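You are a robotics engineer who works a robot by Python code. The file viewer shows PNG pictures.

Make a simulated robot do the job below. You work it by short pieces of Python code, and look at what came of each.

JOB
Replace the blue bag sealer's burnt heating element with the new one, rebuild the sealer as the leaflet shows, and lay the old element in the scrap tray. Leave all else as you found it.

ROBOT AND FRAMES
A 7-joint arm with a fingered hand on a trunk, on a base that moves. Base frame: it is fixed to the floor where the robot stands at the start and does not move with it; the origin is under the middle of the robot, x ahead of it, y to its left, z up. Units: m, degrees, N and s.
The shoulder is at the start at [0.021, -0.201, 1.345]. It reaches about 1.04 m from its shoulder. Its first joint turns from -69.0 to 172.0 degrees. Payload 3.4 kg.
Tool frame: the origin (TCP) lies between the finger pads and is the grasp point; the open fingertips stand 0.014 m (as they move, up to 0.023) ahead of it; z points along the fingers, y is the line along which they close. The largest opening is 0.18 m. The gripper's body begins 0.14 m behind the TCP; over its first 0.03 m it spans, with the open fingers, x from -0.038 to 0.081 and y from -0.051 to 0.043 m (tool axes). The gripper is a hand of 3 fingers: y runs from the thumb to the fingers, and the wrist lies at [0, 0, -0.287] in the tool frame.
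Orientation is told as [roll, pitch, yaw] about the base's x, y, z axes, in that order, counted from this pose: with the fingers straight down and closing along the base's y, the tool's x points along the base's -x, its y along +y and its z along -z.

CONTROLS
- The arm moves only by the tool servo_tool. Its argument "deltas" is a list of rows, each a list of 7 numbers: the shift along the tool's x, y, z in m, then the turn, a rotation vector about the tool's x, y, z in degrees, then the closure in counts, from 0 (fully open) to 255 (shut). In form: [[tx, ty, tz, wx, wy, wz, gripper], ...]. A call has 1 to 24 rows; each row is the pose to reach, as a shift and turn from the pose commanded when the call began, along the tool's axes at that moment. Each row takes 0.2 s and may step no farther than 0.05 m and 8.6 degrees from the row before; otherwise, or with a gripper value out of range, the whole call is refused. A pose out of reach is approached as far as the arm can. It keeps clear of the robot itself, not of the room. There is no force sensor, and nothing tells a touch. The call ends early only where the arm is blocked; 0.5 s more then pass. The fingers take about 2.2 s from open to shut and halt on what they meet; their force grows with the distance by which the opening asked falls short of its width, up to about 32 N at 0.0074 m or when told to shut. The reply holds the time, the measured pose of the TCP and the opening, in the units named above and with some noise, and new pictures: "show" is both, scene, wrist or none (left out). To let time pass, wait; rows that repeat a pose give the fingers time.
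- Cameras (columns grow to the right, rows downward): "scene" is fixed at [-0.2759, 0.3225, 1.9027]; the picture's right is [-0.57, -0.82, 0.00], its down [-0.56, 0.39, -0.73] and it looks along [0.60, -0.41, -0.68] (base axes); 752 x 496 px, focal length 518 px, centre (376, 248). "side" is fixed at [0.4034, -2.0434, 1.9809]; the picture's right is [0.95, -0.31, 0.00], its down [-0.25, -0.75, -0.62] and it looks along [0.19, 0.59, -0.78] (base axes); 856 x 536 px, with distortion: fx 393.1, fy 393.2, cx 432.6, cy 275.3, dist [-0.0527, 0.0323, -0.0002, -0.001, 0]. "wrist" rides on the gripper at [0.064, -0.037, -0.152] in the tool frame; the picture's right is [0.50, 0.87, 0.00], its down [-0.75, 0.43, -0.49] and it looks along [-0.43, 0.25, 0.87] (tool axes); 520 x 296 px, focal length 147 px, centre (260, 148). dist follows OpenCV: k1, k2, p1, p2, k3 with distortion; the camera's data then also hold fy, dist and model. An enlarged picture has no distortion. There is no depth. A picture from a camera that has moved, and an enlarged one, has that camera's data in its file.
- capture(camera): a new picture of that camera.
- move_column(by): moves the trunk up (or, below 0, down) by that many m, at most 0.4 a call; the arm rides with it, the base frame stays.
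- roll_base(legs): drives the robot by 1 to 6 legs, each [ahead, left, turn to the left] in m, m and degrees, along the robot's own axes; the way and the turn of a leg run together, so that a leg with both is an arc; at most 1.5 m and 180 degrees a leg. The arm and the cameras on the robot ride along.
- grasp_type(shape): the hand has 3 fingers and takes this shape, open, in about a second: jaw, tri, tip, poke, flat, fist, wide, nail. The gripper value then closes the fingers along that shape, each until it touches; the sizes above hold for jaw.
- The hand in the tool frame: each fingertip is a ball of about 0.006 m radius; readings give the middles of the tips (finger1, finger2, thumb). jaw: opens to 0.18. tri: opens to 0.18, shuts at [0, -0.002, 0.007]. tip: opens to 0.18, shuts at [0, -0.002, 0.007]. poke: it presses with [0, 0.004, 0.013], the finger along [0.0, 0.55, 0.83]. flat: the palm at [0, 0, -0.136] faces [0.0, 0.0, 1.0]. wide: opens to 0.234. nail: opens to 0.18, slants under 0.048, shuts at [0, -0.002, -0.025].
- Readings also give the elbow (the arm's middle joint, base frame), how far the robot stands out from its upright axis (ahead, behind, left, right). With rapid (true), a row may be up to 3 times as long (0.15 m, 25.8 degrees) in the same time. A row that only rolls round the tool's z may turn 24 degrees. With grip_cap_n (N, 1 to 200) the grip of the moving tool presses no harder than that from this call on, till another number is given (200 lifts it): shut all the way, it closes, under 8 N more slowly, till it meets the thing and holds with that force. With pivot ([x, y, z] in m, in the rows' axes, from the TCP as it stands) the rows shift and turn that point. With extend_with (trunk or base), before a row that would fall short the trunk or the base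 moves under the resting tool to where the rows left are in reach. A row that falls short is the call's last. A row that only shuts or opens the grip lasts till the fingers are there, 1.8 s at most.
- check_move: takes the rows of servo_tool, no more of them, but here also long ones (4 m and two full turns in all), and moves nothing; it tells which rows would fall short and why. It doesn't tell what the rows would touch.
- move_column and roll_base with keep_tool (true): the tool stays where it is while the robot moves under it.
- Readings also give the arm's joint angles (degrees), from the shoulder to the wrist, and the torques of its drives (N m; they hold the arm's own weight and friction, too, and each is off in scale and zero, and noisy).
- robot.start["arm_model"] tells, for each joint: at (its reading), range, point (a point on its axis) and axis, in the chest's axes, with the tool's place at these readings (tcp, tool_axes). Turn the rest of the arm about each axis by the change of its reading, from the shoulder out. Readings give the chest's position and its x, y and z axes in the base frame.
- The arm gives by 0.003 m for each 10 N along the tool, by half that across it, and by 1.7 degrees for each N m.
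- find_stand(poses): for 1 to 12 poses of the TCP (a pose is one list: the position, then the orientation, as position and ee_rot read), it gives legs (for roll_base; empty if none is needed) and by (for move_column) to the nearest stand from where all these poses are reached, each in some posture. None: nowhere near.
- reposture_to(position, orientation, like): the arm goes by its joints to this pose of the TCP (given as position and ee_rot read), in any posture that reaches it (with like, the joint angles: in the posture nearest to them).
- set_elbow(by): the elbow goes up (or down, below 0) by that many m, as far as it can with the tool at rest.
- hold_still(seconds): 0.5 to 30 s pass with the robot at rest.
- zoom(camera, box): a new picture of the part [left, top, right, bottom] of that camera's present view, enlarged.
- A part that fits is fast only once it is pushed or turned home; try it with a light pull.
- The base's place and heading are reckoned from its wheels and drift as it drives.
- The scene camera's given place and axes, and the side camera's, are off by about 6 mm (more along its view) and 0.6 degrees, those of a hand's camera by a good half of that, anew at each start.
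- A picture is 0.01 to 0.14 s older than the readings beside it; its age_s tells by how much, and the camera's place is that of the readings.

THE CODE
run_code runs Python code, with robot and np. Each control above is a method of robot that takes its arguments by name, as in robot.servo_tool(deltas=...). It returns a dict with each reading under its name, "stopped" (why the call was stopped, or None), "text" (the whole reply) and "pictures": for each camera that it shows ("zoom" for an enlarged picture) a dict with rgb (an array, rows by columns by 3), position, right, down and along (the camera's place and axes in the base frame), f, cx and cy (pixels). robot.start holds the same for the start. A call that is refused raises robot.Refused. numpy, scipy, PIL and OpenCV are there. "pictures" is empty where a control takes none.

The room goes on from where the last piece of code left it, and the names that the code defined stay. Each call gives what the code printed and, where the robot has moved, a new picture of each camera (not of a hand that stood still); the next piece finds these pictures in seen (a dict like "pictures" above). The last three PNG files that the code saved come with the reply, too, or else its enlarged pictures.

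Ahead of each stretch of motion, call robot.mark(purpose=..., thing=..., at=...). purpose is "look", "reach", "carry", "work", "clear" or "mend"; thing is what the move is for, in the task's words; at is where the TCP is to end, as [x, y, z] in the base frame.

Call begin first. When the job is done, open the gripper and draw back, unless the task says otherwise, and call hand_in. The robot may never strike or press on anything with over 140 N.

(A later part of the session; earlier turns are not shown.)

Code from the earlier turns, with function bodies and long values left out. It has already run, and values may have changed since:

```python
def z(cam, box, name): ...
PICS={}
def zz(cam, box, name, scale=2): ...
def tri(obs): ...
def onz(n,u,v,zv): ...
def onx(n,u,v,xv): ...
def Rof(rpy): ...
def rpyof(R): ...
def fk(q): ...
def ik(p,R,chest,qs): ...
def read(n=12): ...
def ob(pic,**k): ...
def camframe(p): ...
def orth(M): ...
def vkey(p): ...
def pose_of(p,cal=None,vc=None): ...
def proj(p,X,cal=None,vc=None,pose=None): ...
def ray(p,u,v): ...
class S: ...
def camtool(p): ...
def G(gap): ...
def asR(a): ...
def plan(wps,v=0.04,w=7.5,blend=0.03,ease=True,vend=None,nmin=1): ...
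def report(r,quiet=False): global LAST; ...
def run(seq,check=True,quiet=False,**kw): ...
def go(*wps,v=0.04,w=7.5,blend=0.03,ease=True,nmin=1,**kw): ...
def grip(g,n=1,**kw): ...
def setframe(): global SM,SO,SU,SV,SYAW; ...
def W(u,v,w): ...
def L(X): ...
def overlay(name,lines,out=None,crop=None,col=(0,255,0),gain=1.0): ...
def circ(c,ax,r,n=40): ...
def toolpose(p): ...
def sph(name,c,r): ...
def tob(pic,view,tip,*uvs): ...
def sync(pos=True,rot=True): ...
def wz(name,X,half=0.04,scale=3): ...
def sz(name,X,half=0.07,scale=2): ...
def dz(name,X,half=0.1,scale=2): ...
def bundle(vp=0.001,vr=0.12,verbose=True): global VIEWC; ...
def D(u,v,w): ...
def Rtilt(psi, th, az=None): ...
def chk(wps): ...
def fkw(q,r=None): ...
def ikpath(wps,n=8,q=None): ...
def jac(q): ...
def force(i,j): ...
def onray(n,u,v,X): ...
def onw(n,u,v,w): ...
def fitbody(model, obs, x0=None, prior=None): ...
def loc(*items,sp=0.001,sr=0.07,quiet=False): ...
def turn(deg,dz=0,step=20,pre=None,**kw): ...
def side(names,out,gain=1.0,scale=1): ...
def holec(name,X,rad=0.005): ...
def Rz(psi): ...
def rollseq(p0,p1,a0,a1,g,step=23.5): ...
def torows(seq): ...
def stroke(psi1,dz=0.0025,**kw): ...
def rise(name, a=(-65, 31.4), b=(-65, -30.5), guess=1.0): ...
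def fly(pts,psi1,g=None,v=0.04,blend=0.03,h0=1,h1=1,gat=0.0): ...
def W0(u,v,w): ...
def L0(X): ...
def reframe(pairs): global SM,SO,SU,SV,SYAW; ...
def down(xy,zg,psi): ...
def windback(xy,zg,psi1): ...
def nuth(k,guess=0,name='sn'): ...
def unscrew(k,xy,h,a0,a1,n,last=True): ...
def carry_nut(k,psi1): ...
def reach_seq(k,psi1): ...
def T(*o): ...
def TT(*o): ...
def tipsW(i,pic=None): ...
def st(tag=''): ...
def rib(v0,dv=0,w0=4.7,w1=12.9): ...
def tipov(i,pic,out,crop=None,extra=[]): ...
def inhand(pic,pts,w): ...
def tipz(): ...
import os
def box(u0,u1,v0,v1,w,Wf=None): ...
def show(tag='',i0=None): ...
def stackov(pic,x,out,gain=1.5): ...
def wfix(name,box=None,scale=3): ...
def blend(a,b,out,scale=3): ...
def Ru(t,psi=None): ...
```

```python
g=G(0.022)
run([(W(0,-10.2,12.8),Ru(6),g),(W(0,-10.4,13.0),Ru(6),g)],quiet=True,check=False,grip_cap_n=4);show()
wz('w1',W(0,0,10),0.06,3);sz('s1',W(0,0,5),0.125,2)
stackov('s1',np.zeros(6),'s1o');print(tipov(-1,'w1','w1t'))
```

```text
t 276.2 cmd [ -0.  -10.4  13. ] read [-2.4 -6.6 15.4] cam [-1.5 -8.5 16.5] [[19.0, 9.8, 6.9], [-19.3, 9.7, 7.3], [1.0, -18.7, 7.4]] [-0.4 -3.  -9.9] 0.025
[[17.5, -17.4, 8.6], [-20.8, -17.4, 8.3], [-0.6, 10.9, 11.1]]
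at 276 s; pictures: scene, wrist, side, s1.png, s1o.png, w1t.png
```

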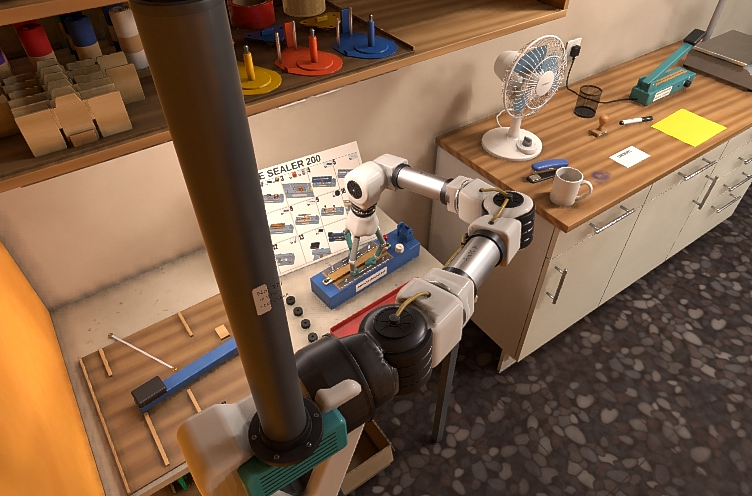

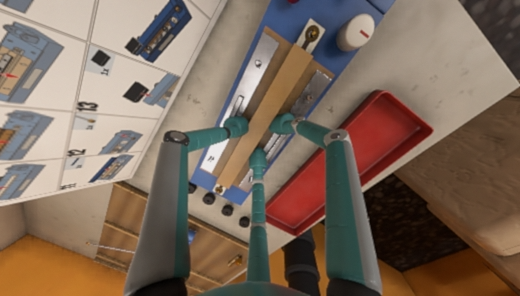

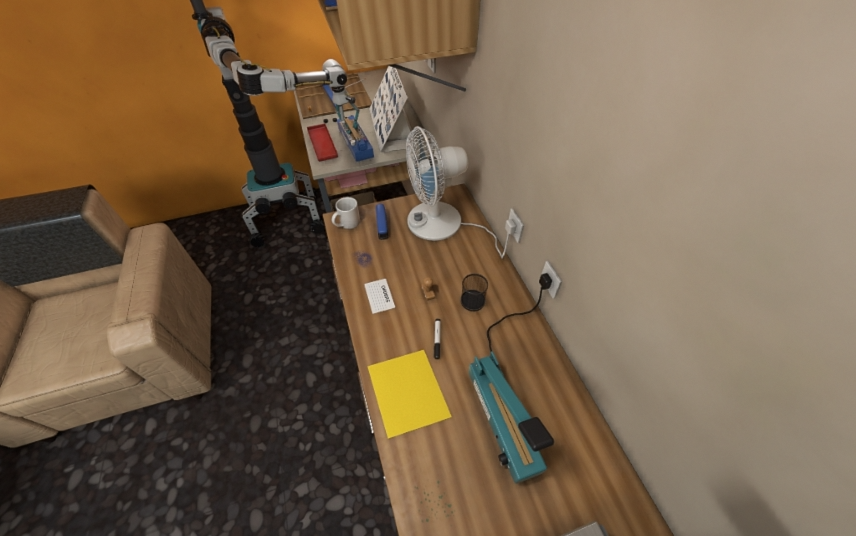

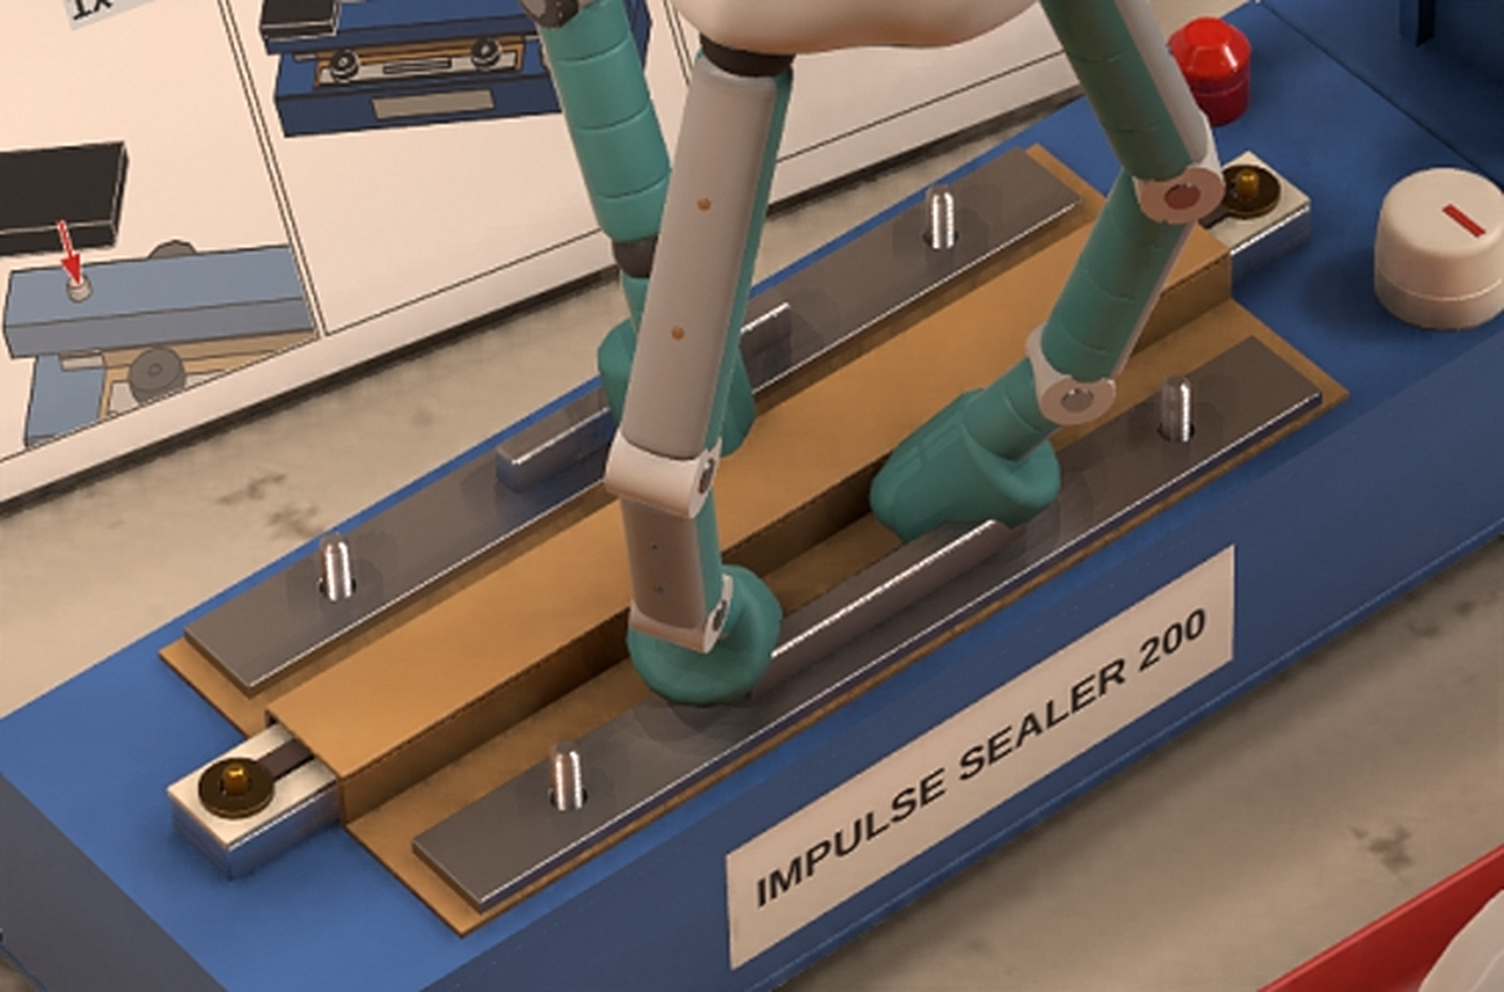

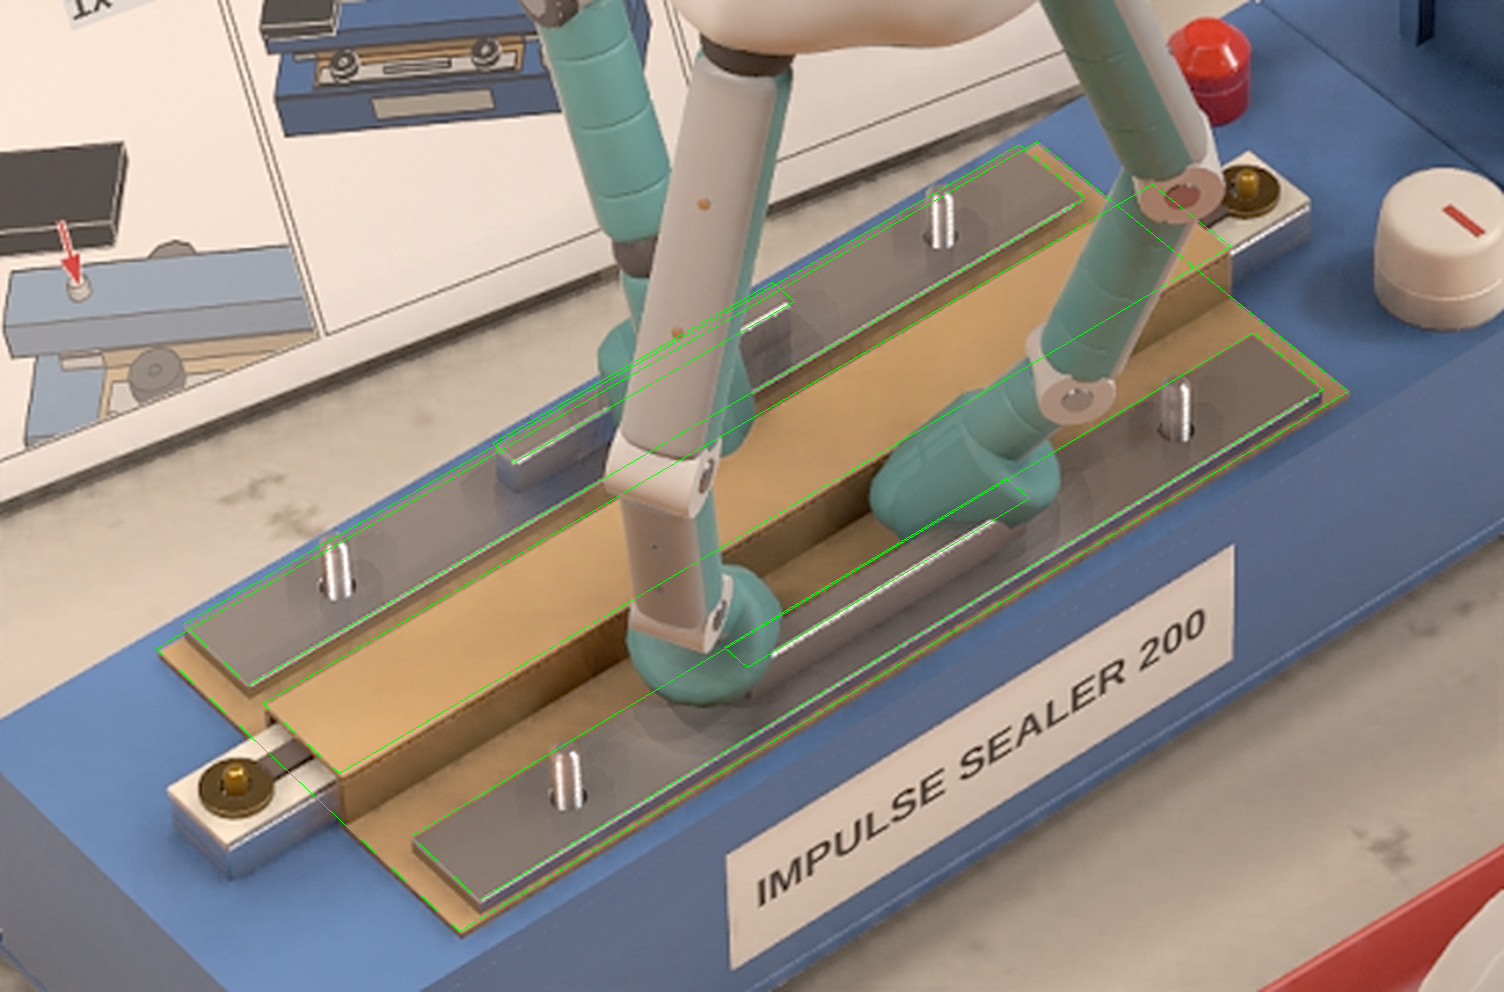

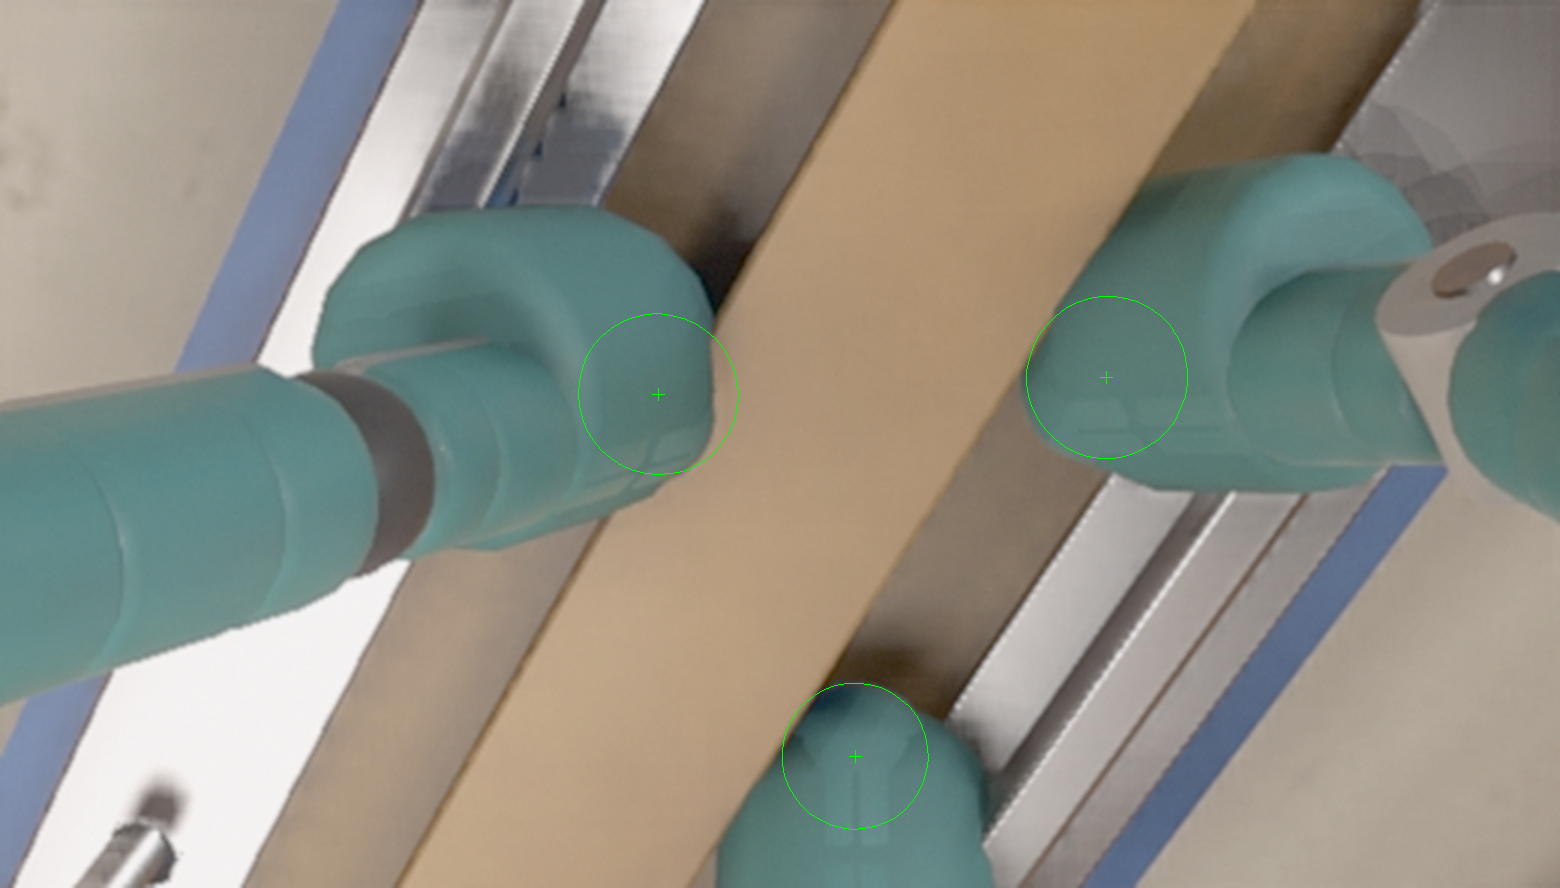

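```python
seq=[(W(0,-9.0,14.0),Ru(6),255),(W(0,-8.6,14.6),Ru(6),255),(W(0,-8.8,14.6),Ru(6),255),(W(0,-9.0,14.4),Ru(6),255)]+[(W(0,-9.2,14.2),Ru(6),255)]*6
run(seq,quiet=True,check=False,grip_cap_n=8);show()
wz('w1',W(0,0,10),0.06,3);sz('s1',W(0,0,5),0.125,2)
stackov('s1',np.zeros(6),'s1o');print(tipov(-1,'w1','w1t'))
```

```text
t 278.4 cmd [ 0.  -9.2 14.2] read [-2.  -7.9 16.1] cam [ 0.2 -8.2 15. ] [[8.4, 7.7, 4.9], [-7.7, 8.1, 4.9], [-0.4, -18.4, 7.0]] [ 0.4 -2.1 -2.1] 0.0218
[[8.7, -15.3, 9.3], [-7.4, -15.8, 9.3], [-0.3, 10.9, 9.9]]
at 278 s; pictures: scene, wrist, side, s1.png, s1o.png, w1t.png
```

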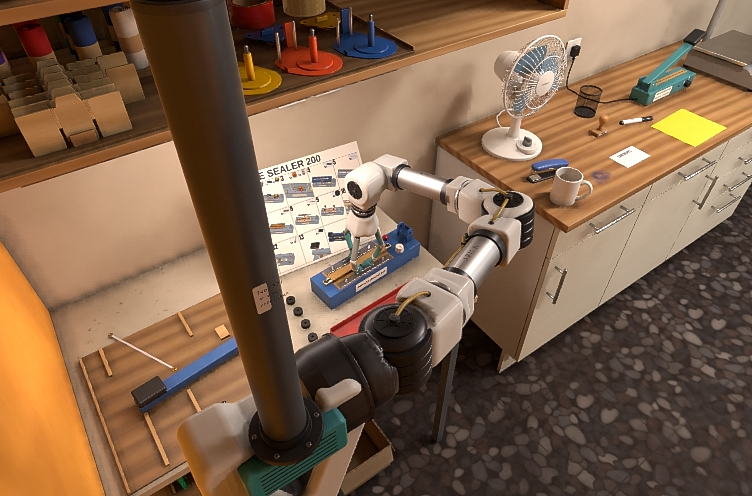

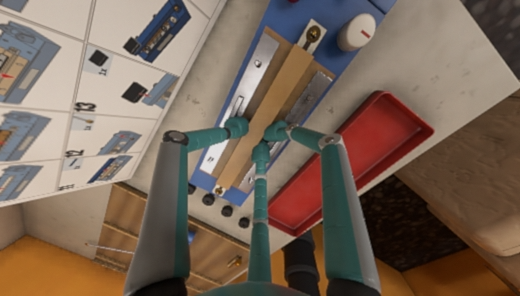

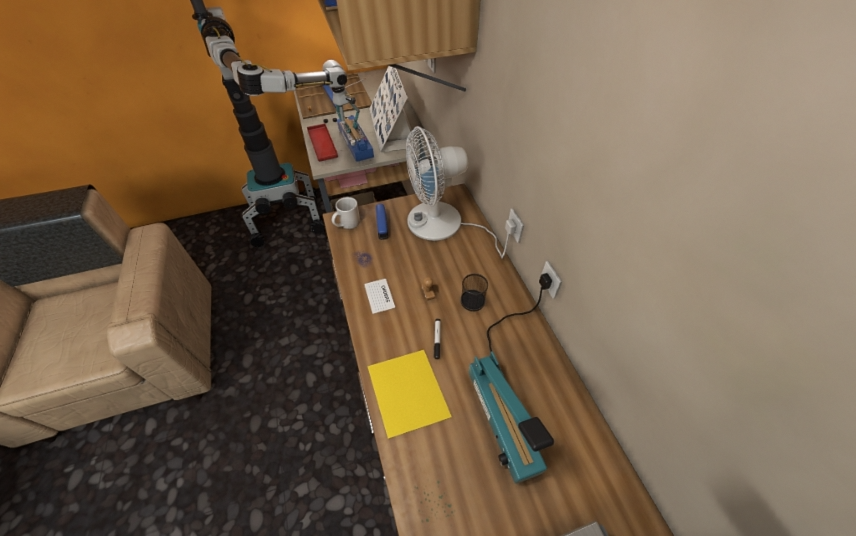

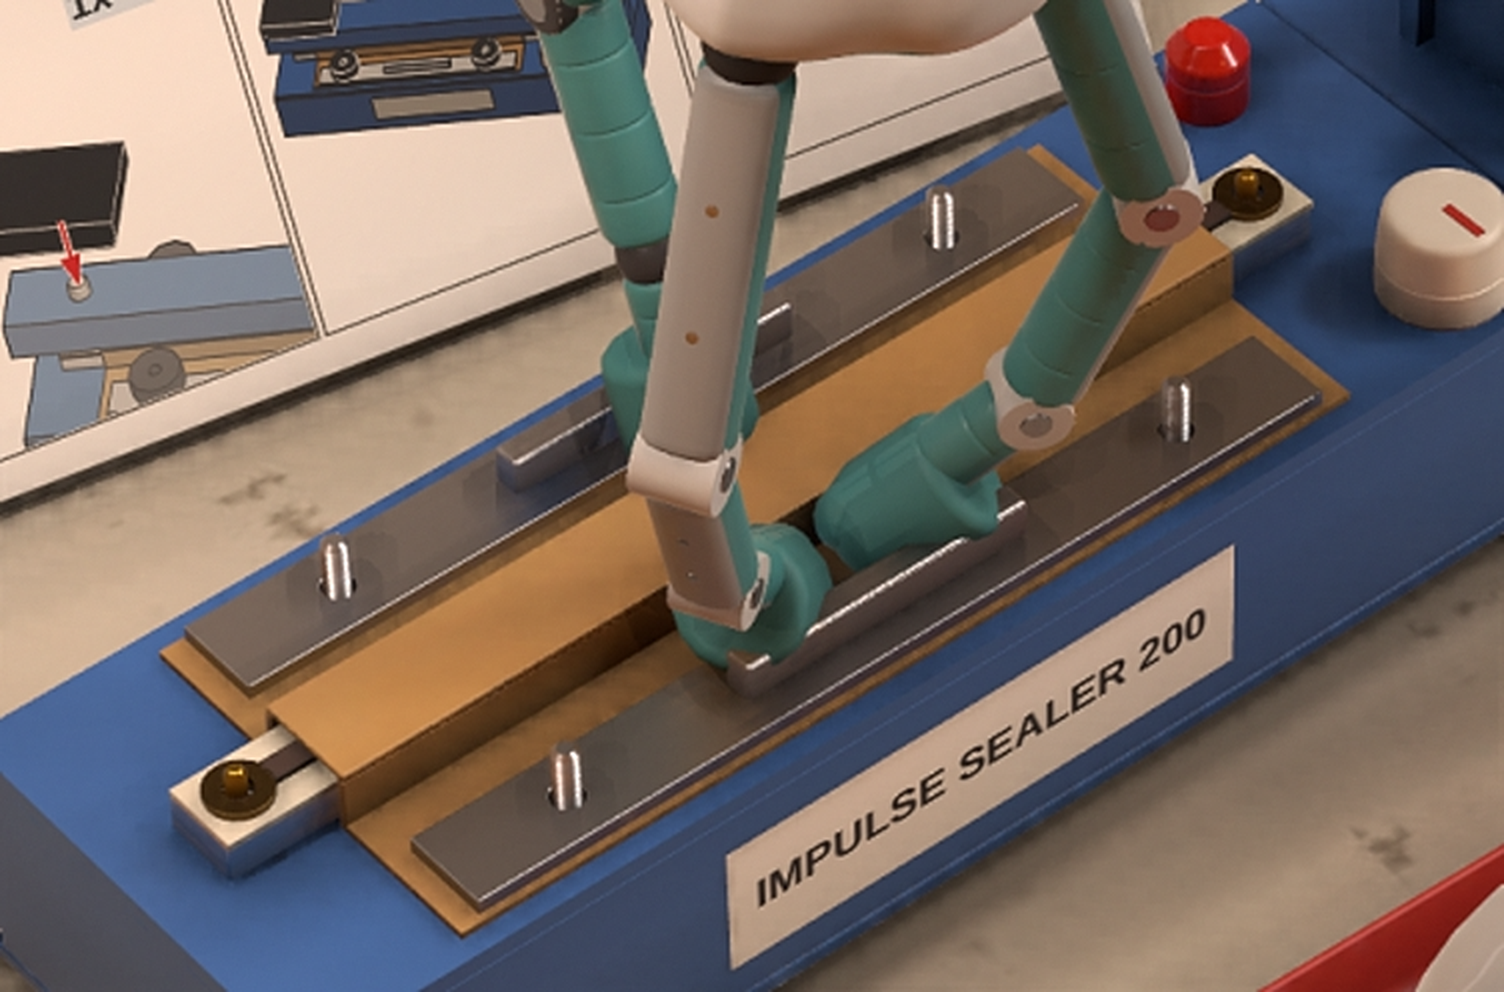

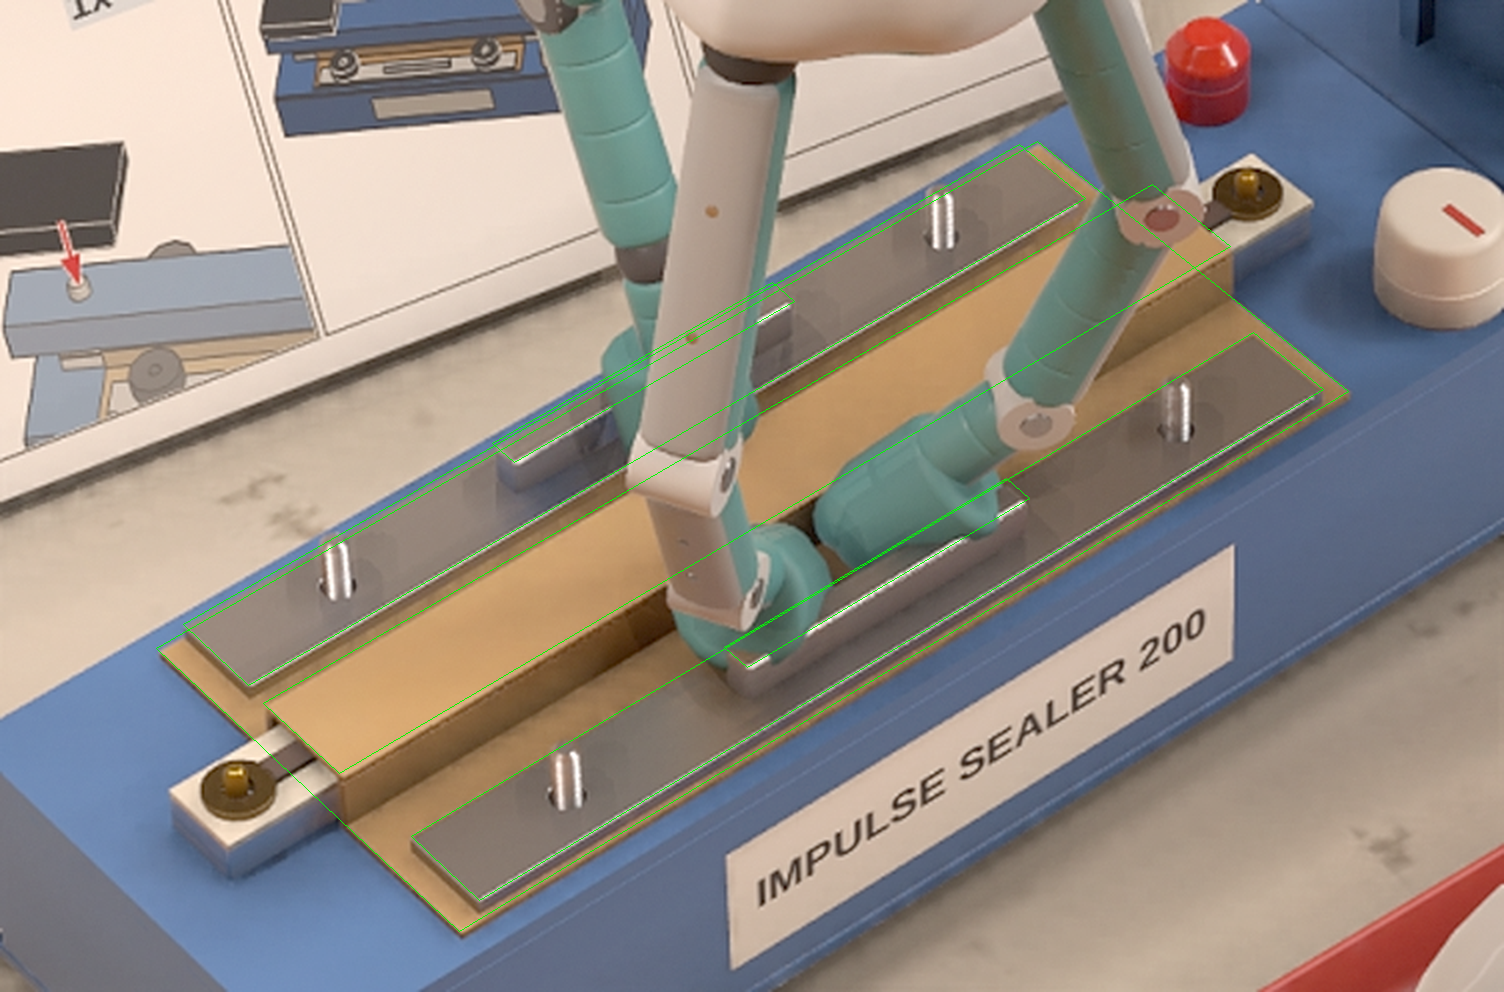

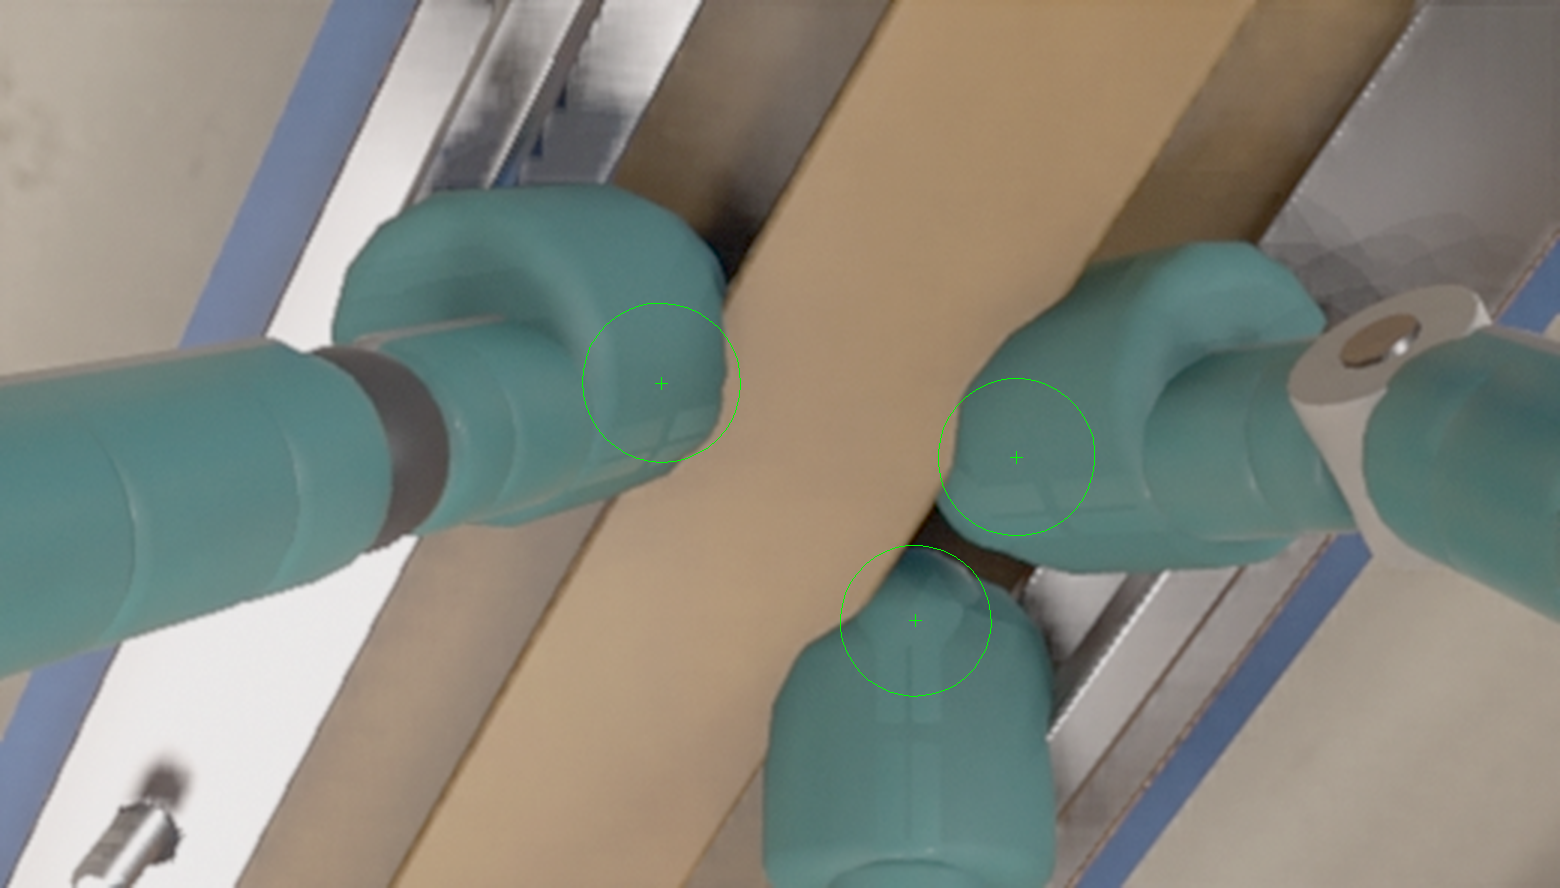

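```python
robot.mark(purpose='mend',thing='front clamp bar',at=[float(x) for x in W(0,-36.2,15.5)])
go_=G(0.033);g=G(0.020)
seq=[(W(0,-7.5,16.0),Ru(6),go_),(W(0,-6.6,17.5),Ru(6),go_),(W(0,-6.6,24),Ru(6),go_),(W(0,-9,33),Ru(6),go_),(W(0,-22,36),Ru(6),G(0.026)),(W(0,-35,34),Ru(6),g),(W(0,-38.9,28),Ru(6),g),(W(0,-39.0,22),Ru(6),g),(W(0,-39.0,17.8),Ru(6),g)]
run(seq,quiet=True,grip_cap_n=5);I0=len(S.log)-1;show(i0=69)
wz('w1',W(0,-31,5),0.05,3);sz('s1',W(0,-31,5),0.06,2);dz('d1',W(0,-31,10),0.06,2)
os.remove('w1.png');os.remove('s1.png')
print(tipov(-1,'s1','s1o'));tipov(-1,'w1','w1t')
```

```text
t 280.6 cmd [  0.  -39.   17.8] read [ -2.7 -40.   17.3] cam [ -0.3 -39.5  18.4] [[14.6, 7.6, 7.1], [-14.2, 8.2, 7.3], [-0.1, -17.7, 6.9]] [ 0.3 -1.2 -1.8] 0.0209
[[14.3, -46.3, 10.5], [-14.5, -47.0, 10.4], [-0.5, -21.2, 13.4]]
at 281 s; pictures: scene, wrist, side, d1.png, s1o.png, w1t.png
```

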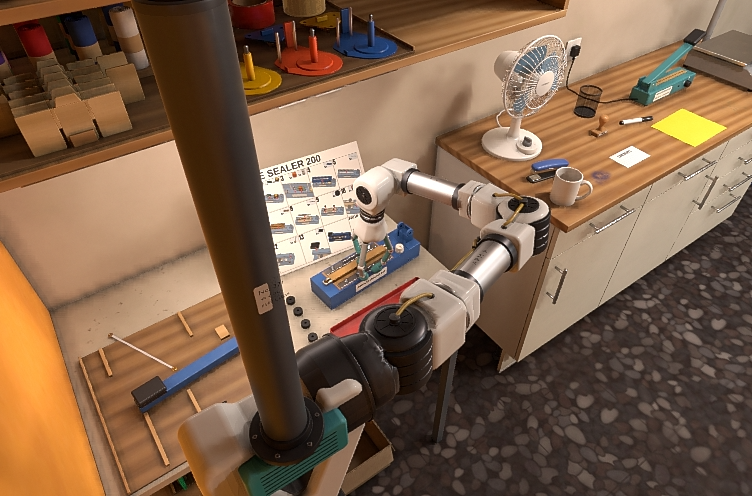

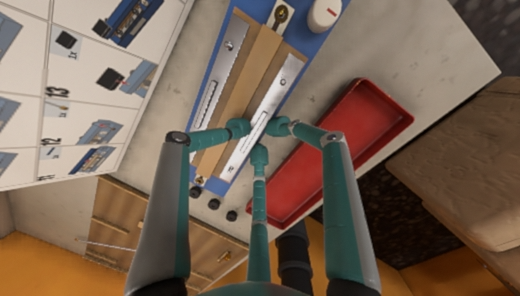

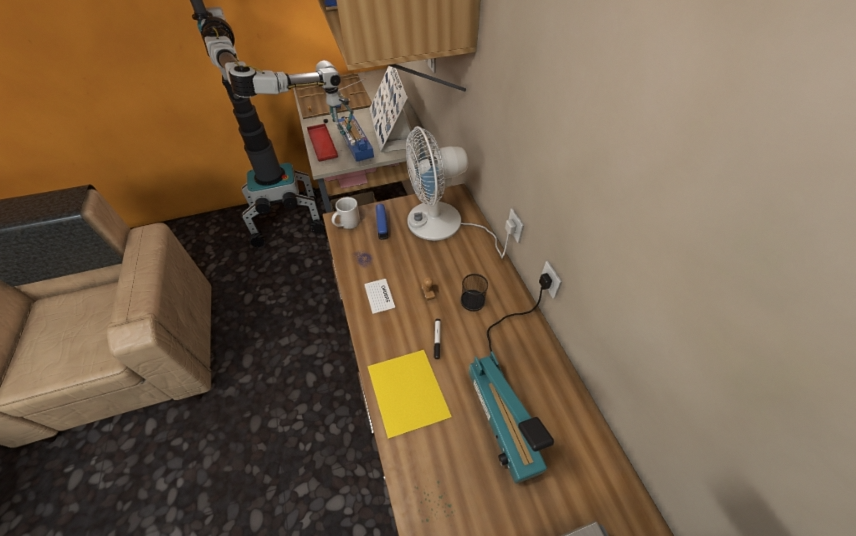

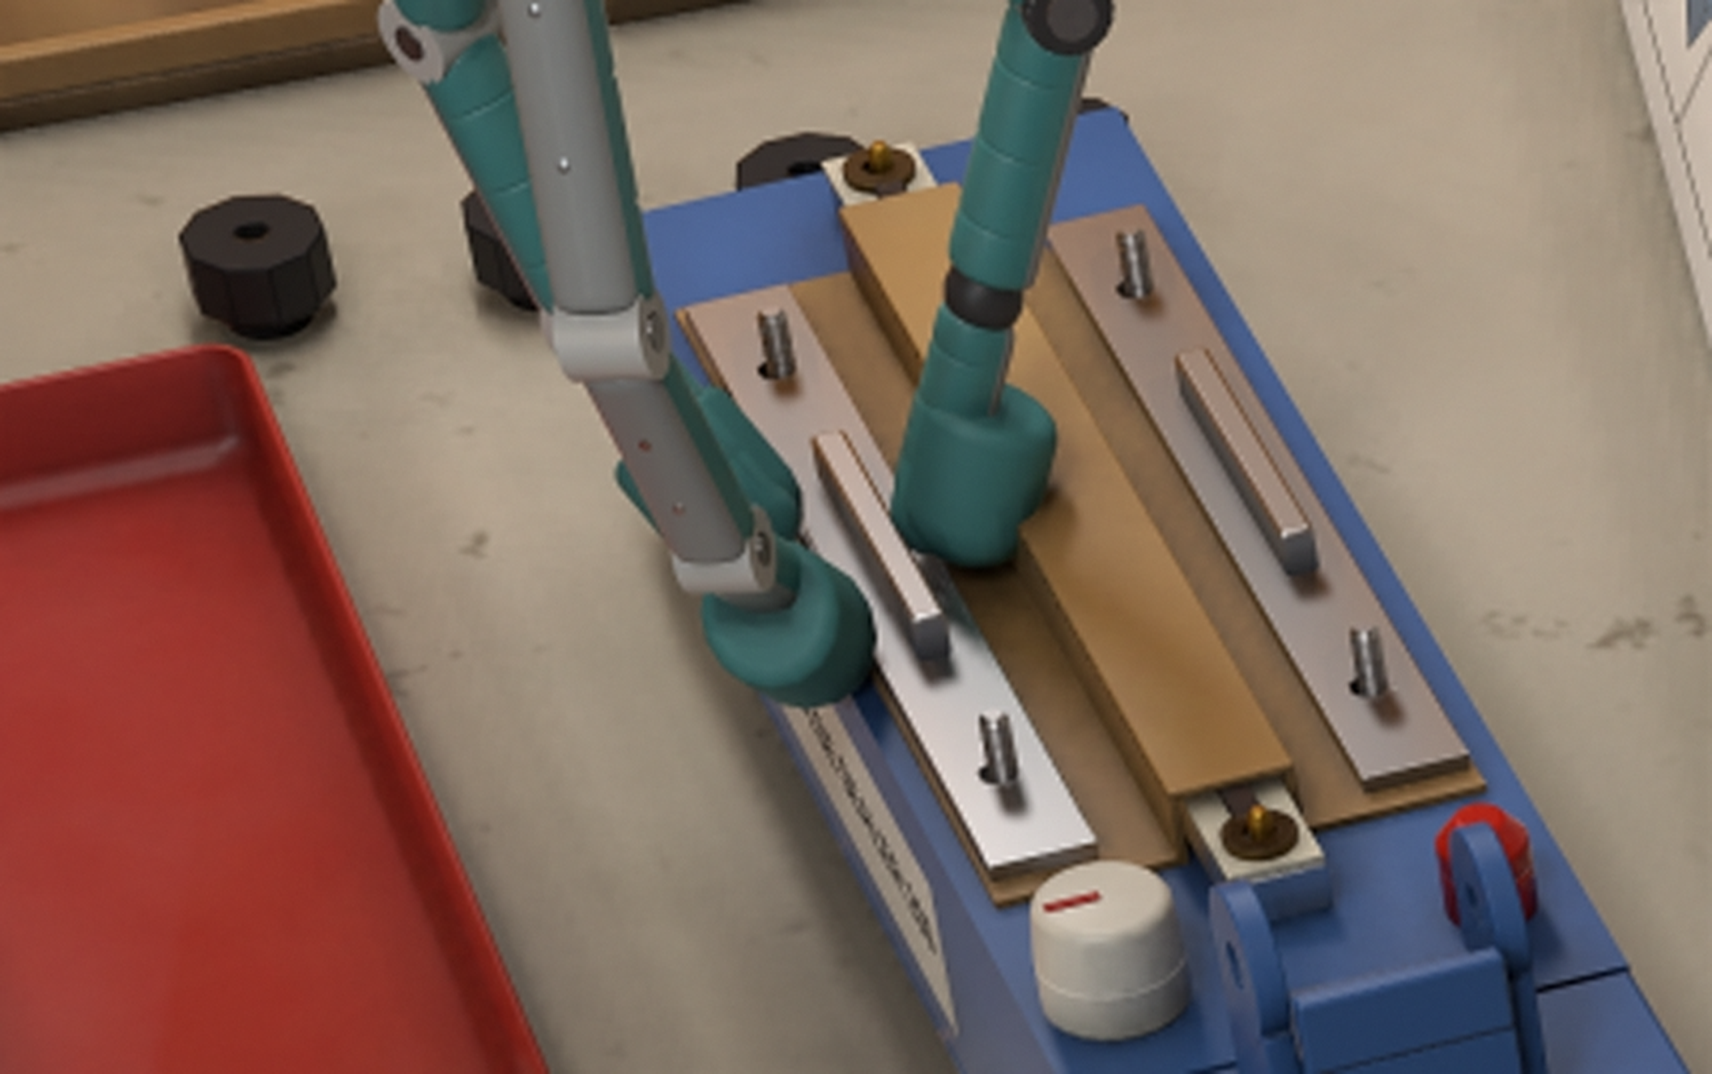

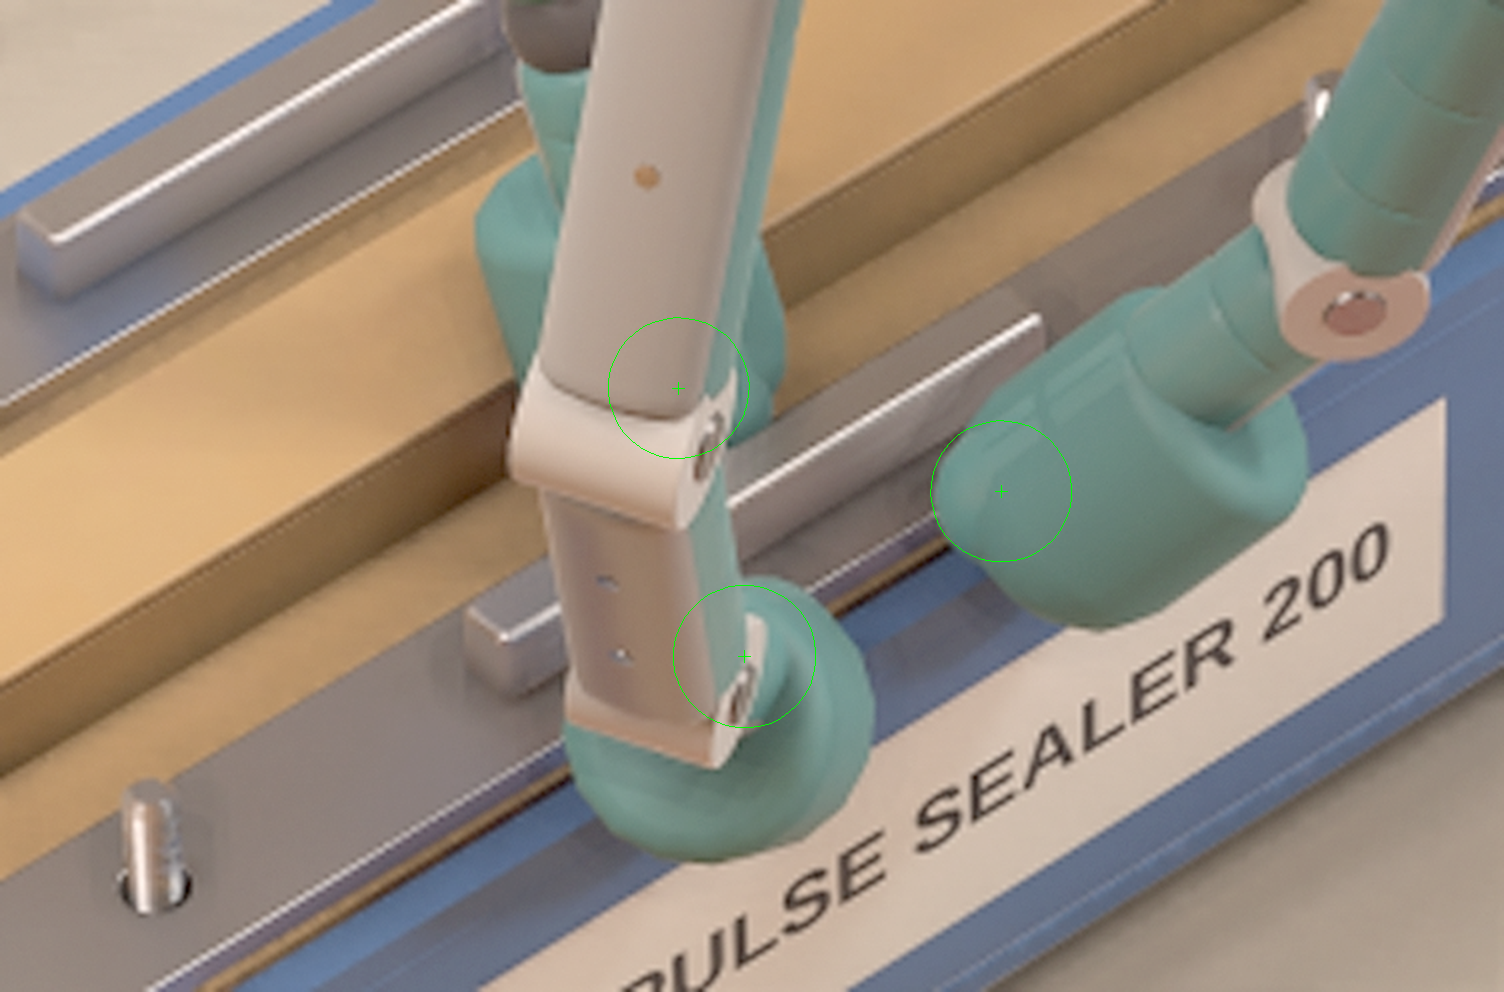

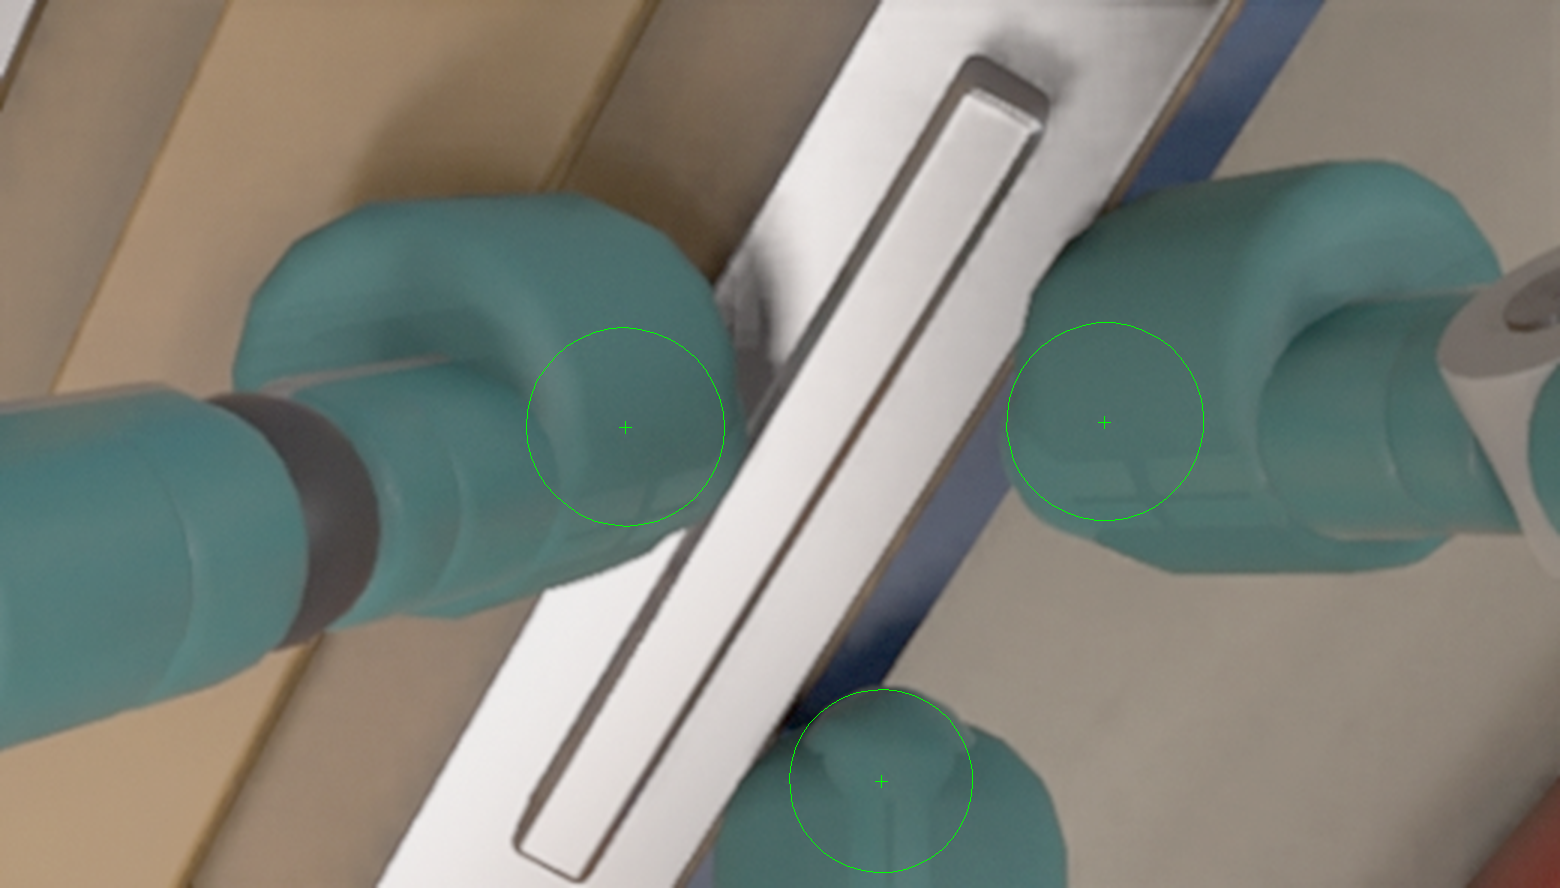

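```python
sz('sa',W(0,-31,5),0.06,2);os.remove('sa.png')
run([(W(0,-37.6,17.4),Ru(6),S.g),(W(0,-36.0,17.2),Ru(6),S.g)],quiet=True,check=False);show()
sz('sb',W(0,-31,5),0.06,2);os.remove('sb.png');blend('sa','sb','sab',2)
run([(W(0,-35.8,15.0),Ru(6),S.g)],quiet=True,check=False);show()
sz('s1',W(0,-31,5),0.06,2);wz('w1',W(0,-31,5),0.05,3);os.remove('w1.png');os.remove('s1.png')
print(tipov(-1,'s1','s1o'));tipov(-1,'w1','w1t')
```

```text
t 281.9 cmd [ -0.  -36.   17.2] read [ -0.7 -36.2  16.3] cam [ -0.  -36.1  17.6] [[14.6, 7.6, 7.1], [-14.2, 8.2, 7.3], [-0.2, -16.3, 6.4]] [-0.1  1.3 -0.6] 0.0207
 t 282.3 cmd [ -0.  -35.8  15. ] read [ -0.5 -36.2  16. ] cam [  0.3 -36.   17.3] [[14.6, 7.6, 7.1], [-14.2, 8.2, 7.3], [-0.2, -16.3, 6.4]] [-0.   1.6 -2.5] 0.0206
[[15.0, -42.8, 9.5], [-13.8, -43.5, 9.3], [0.0, -19.2, 12.6]]
at 282 s; pictures: scene, wrist, side, sab.png, s1o.png, w1t.png
```

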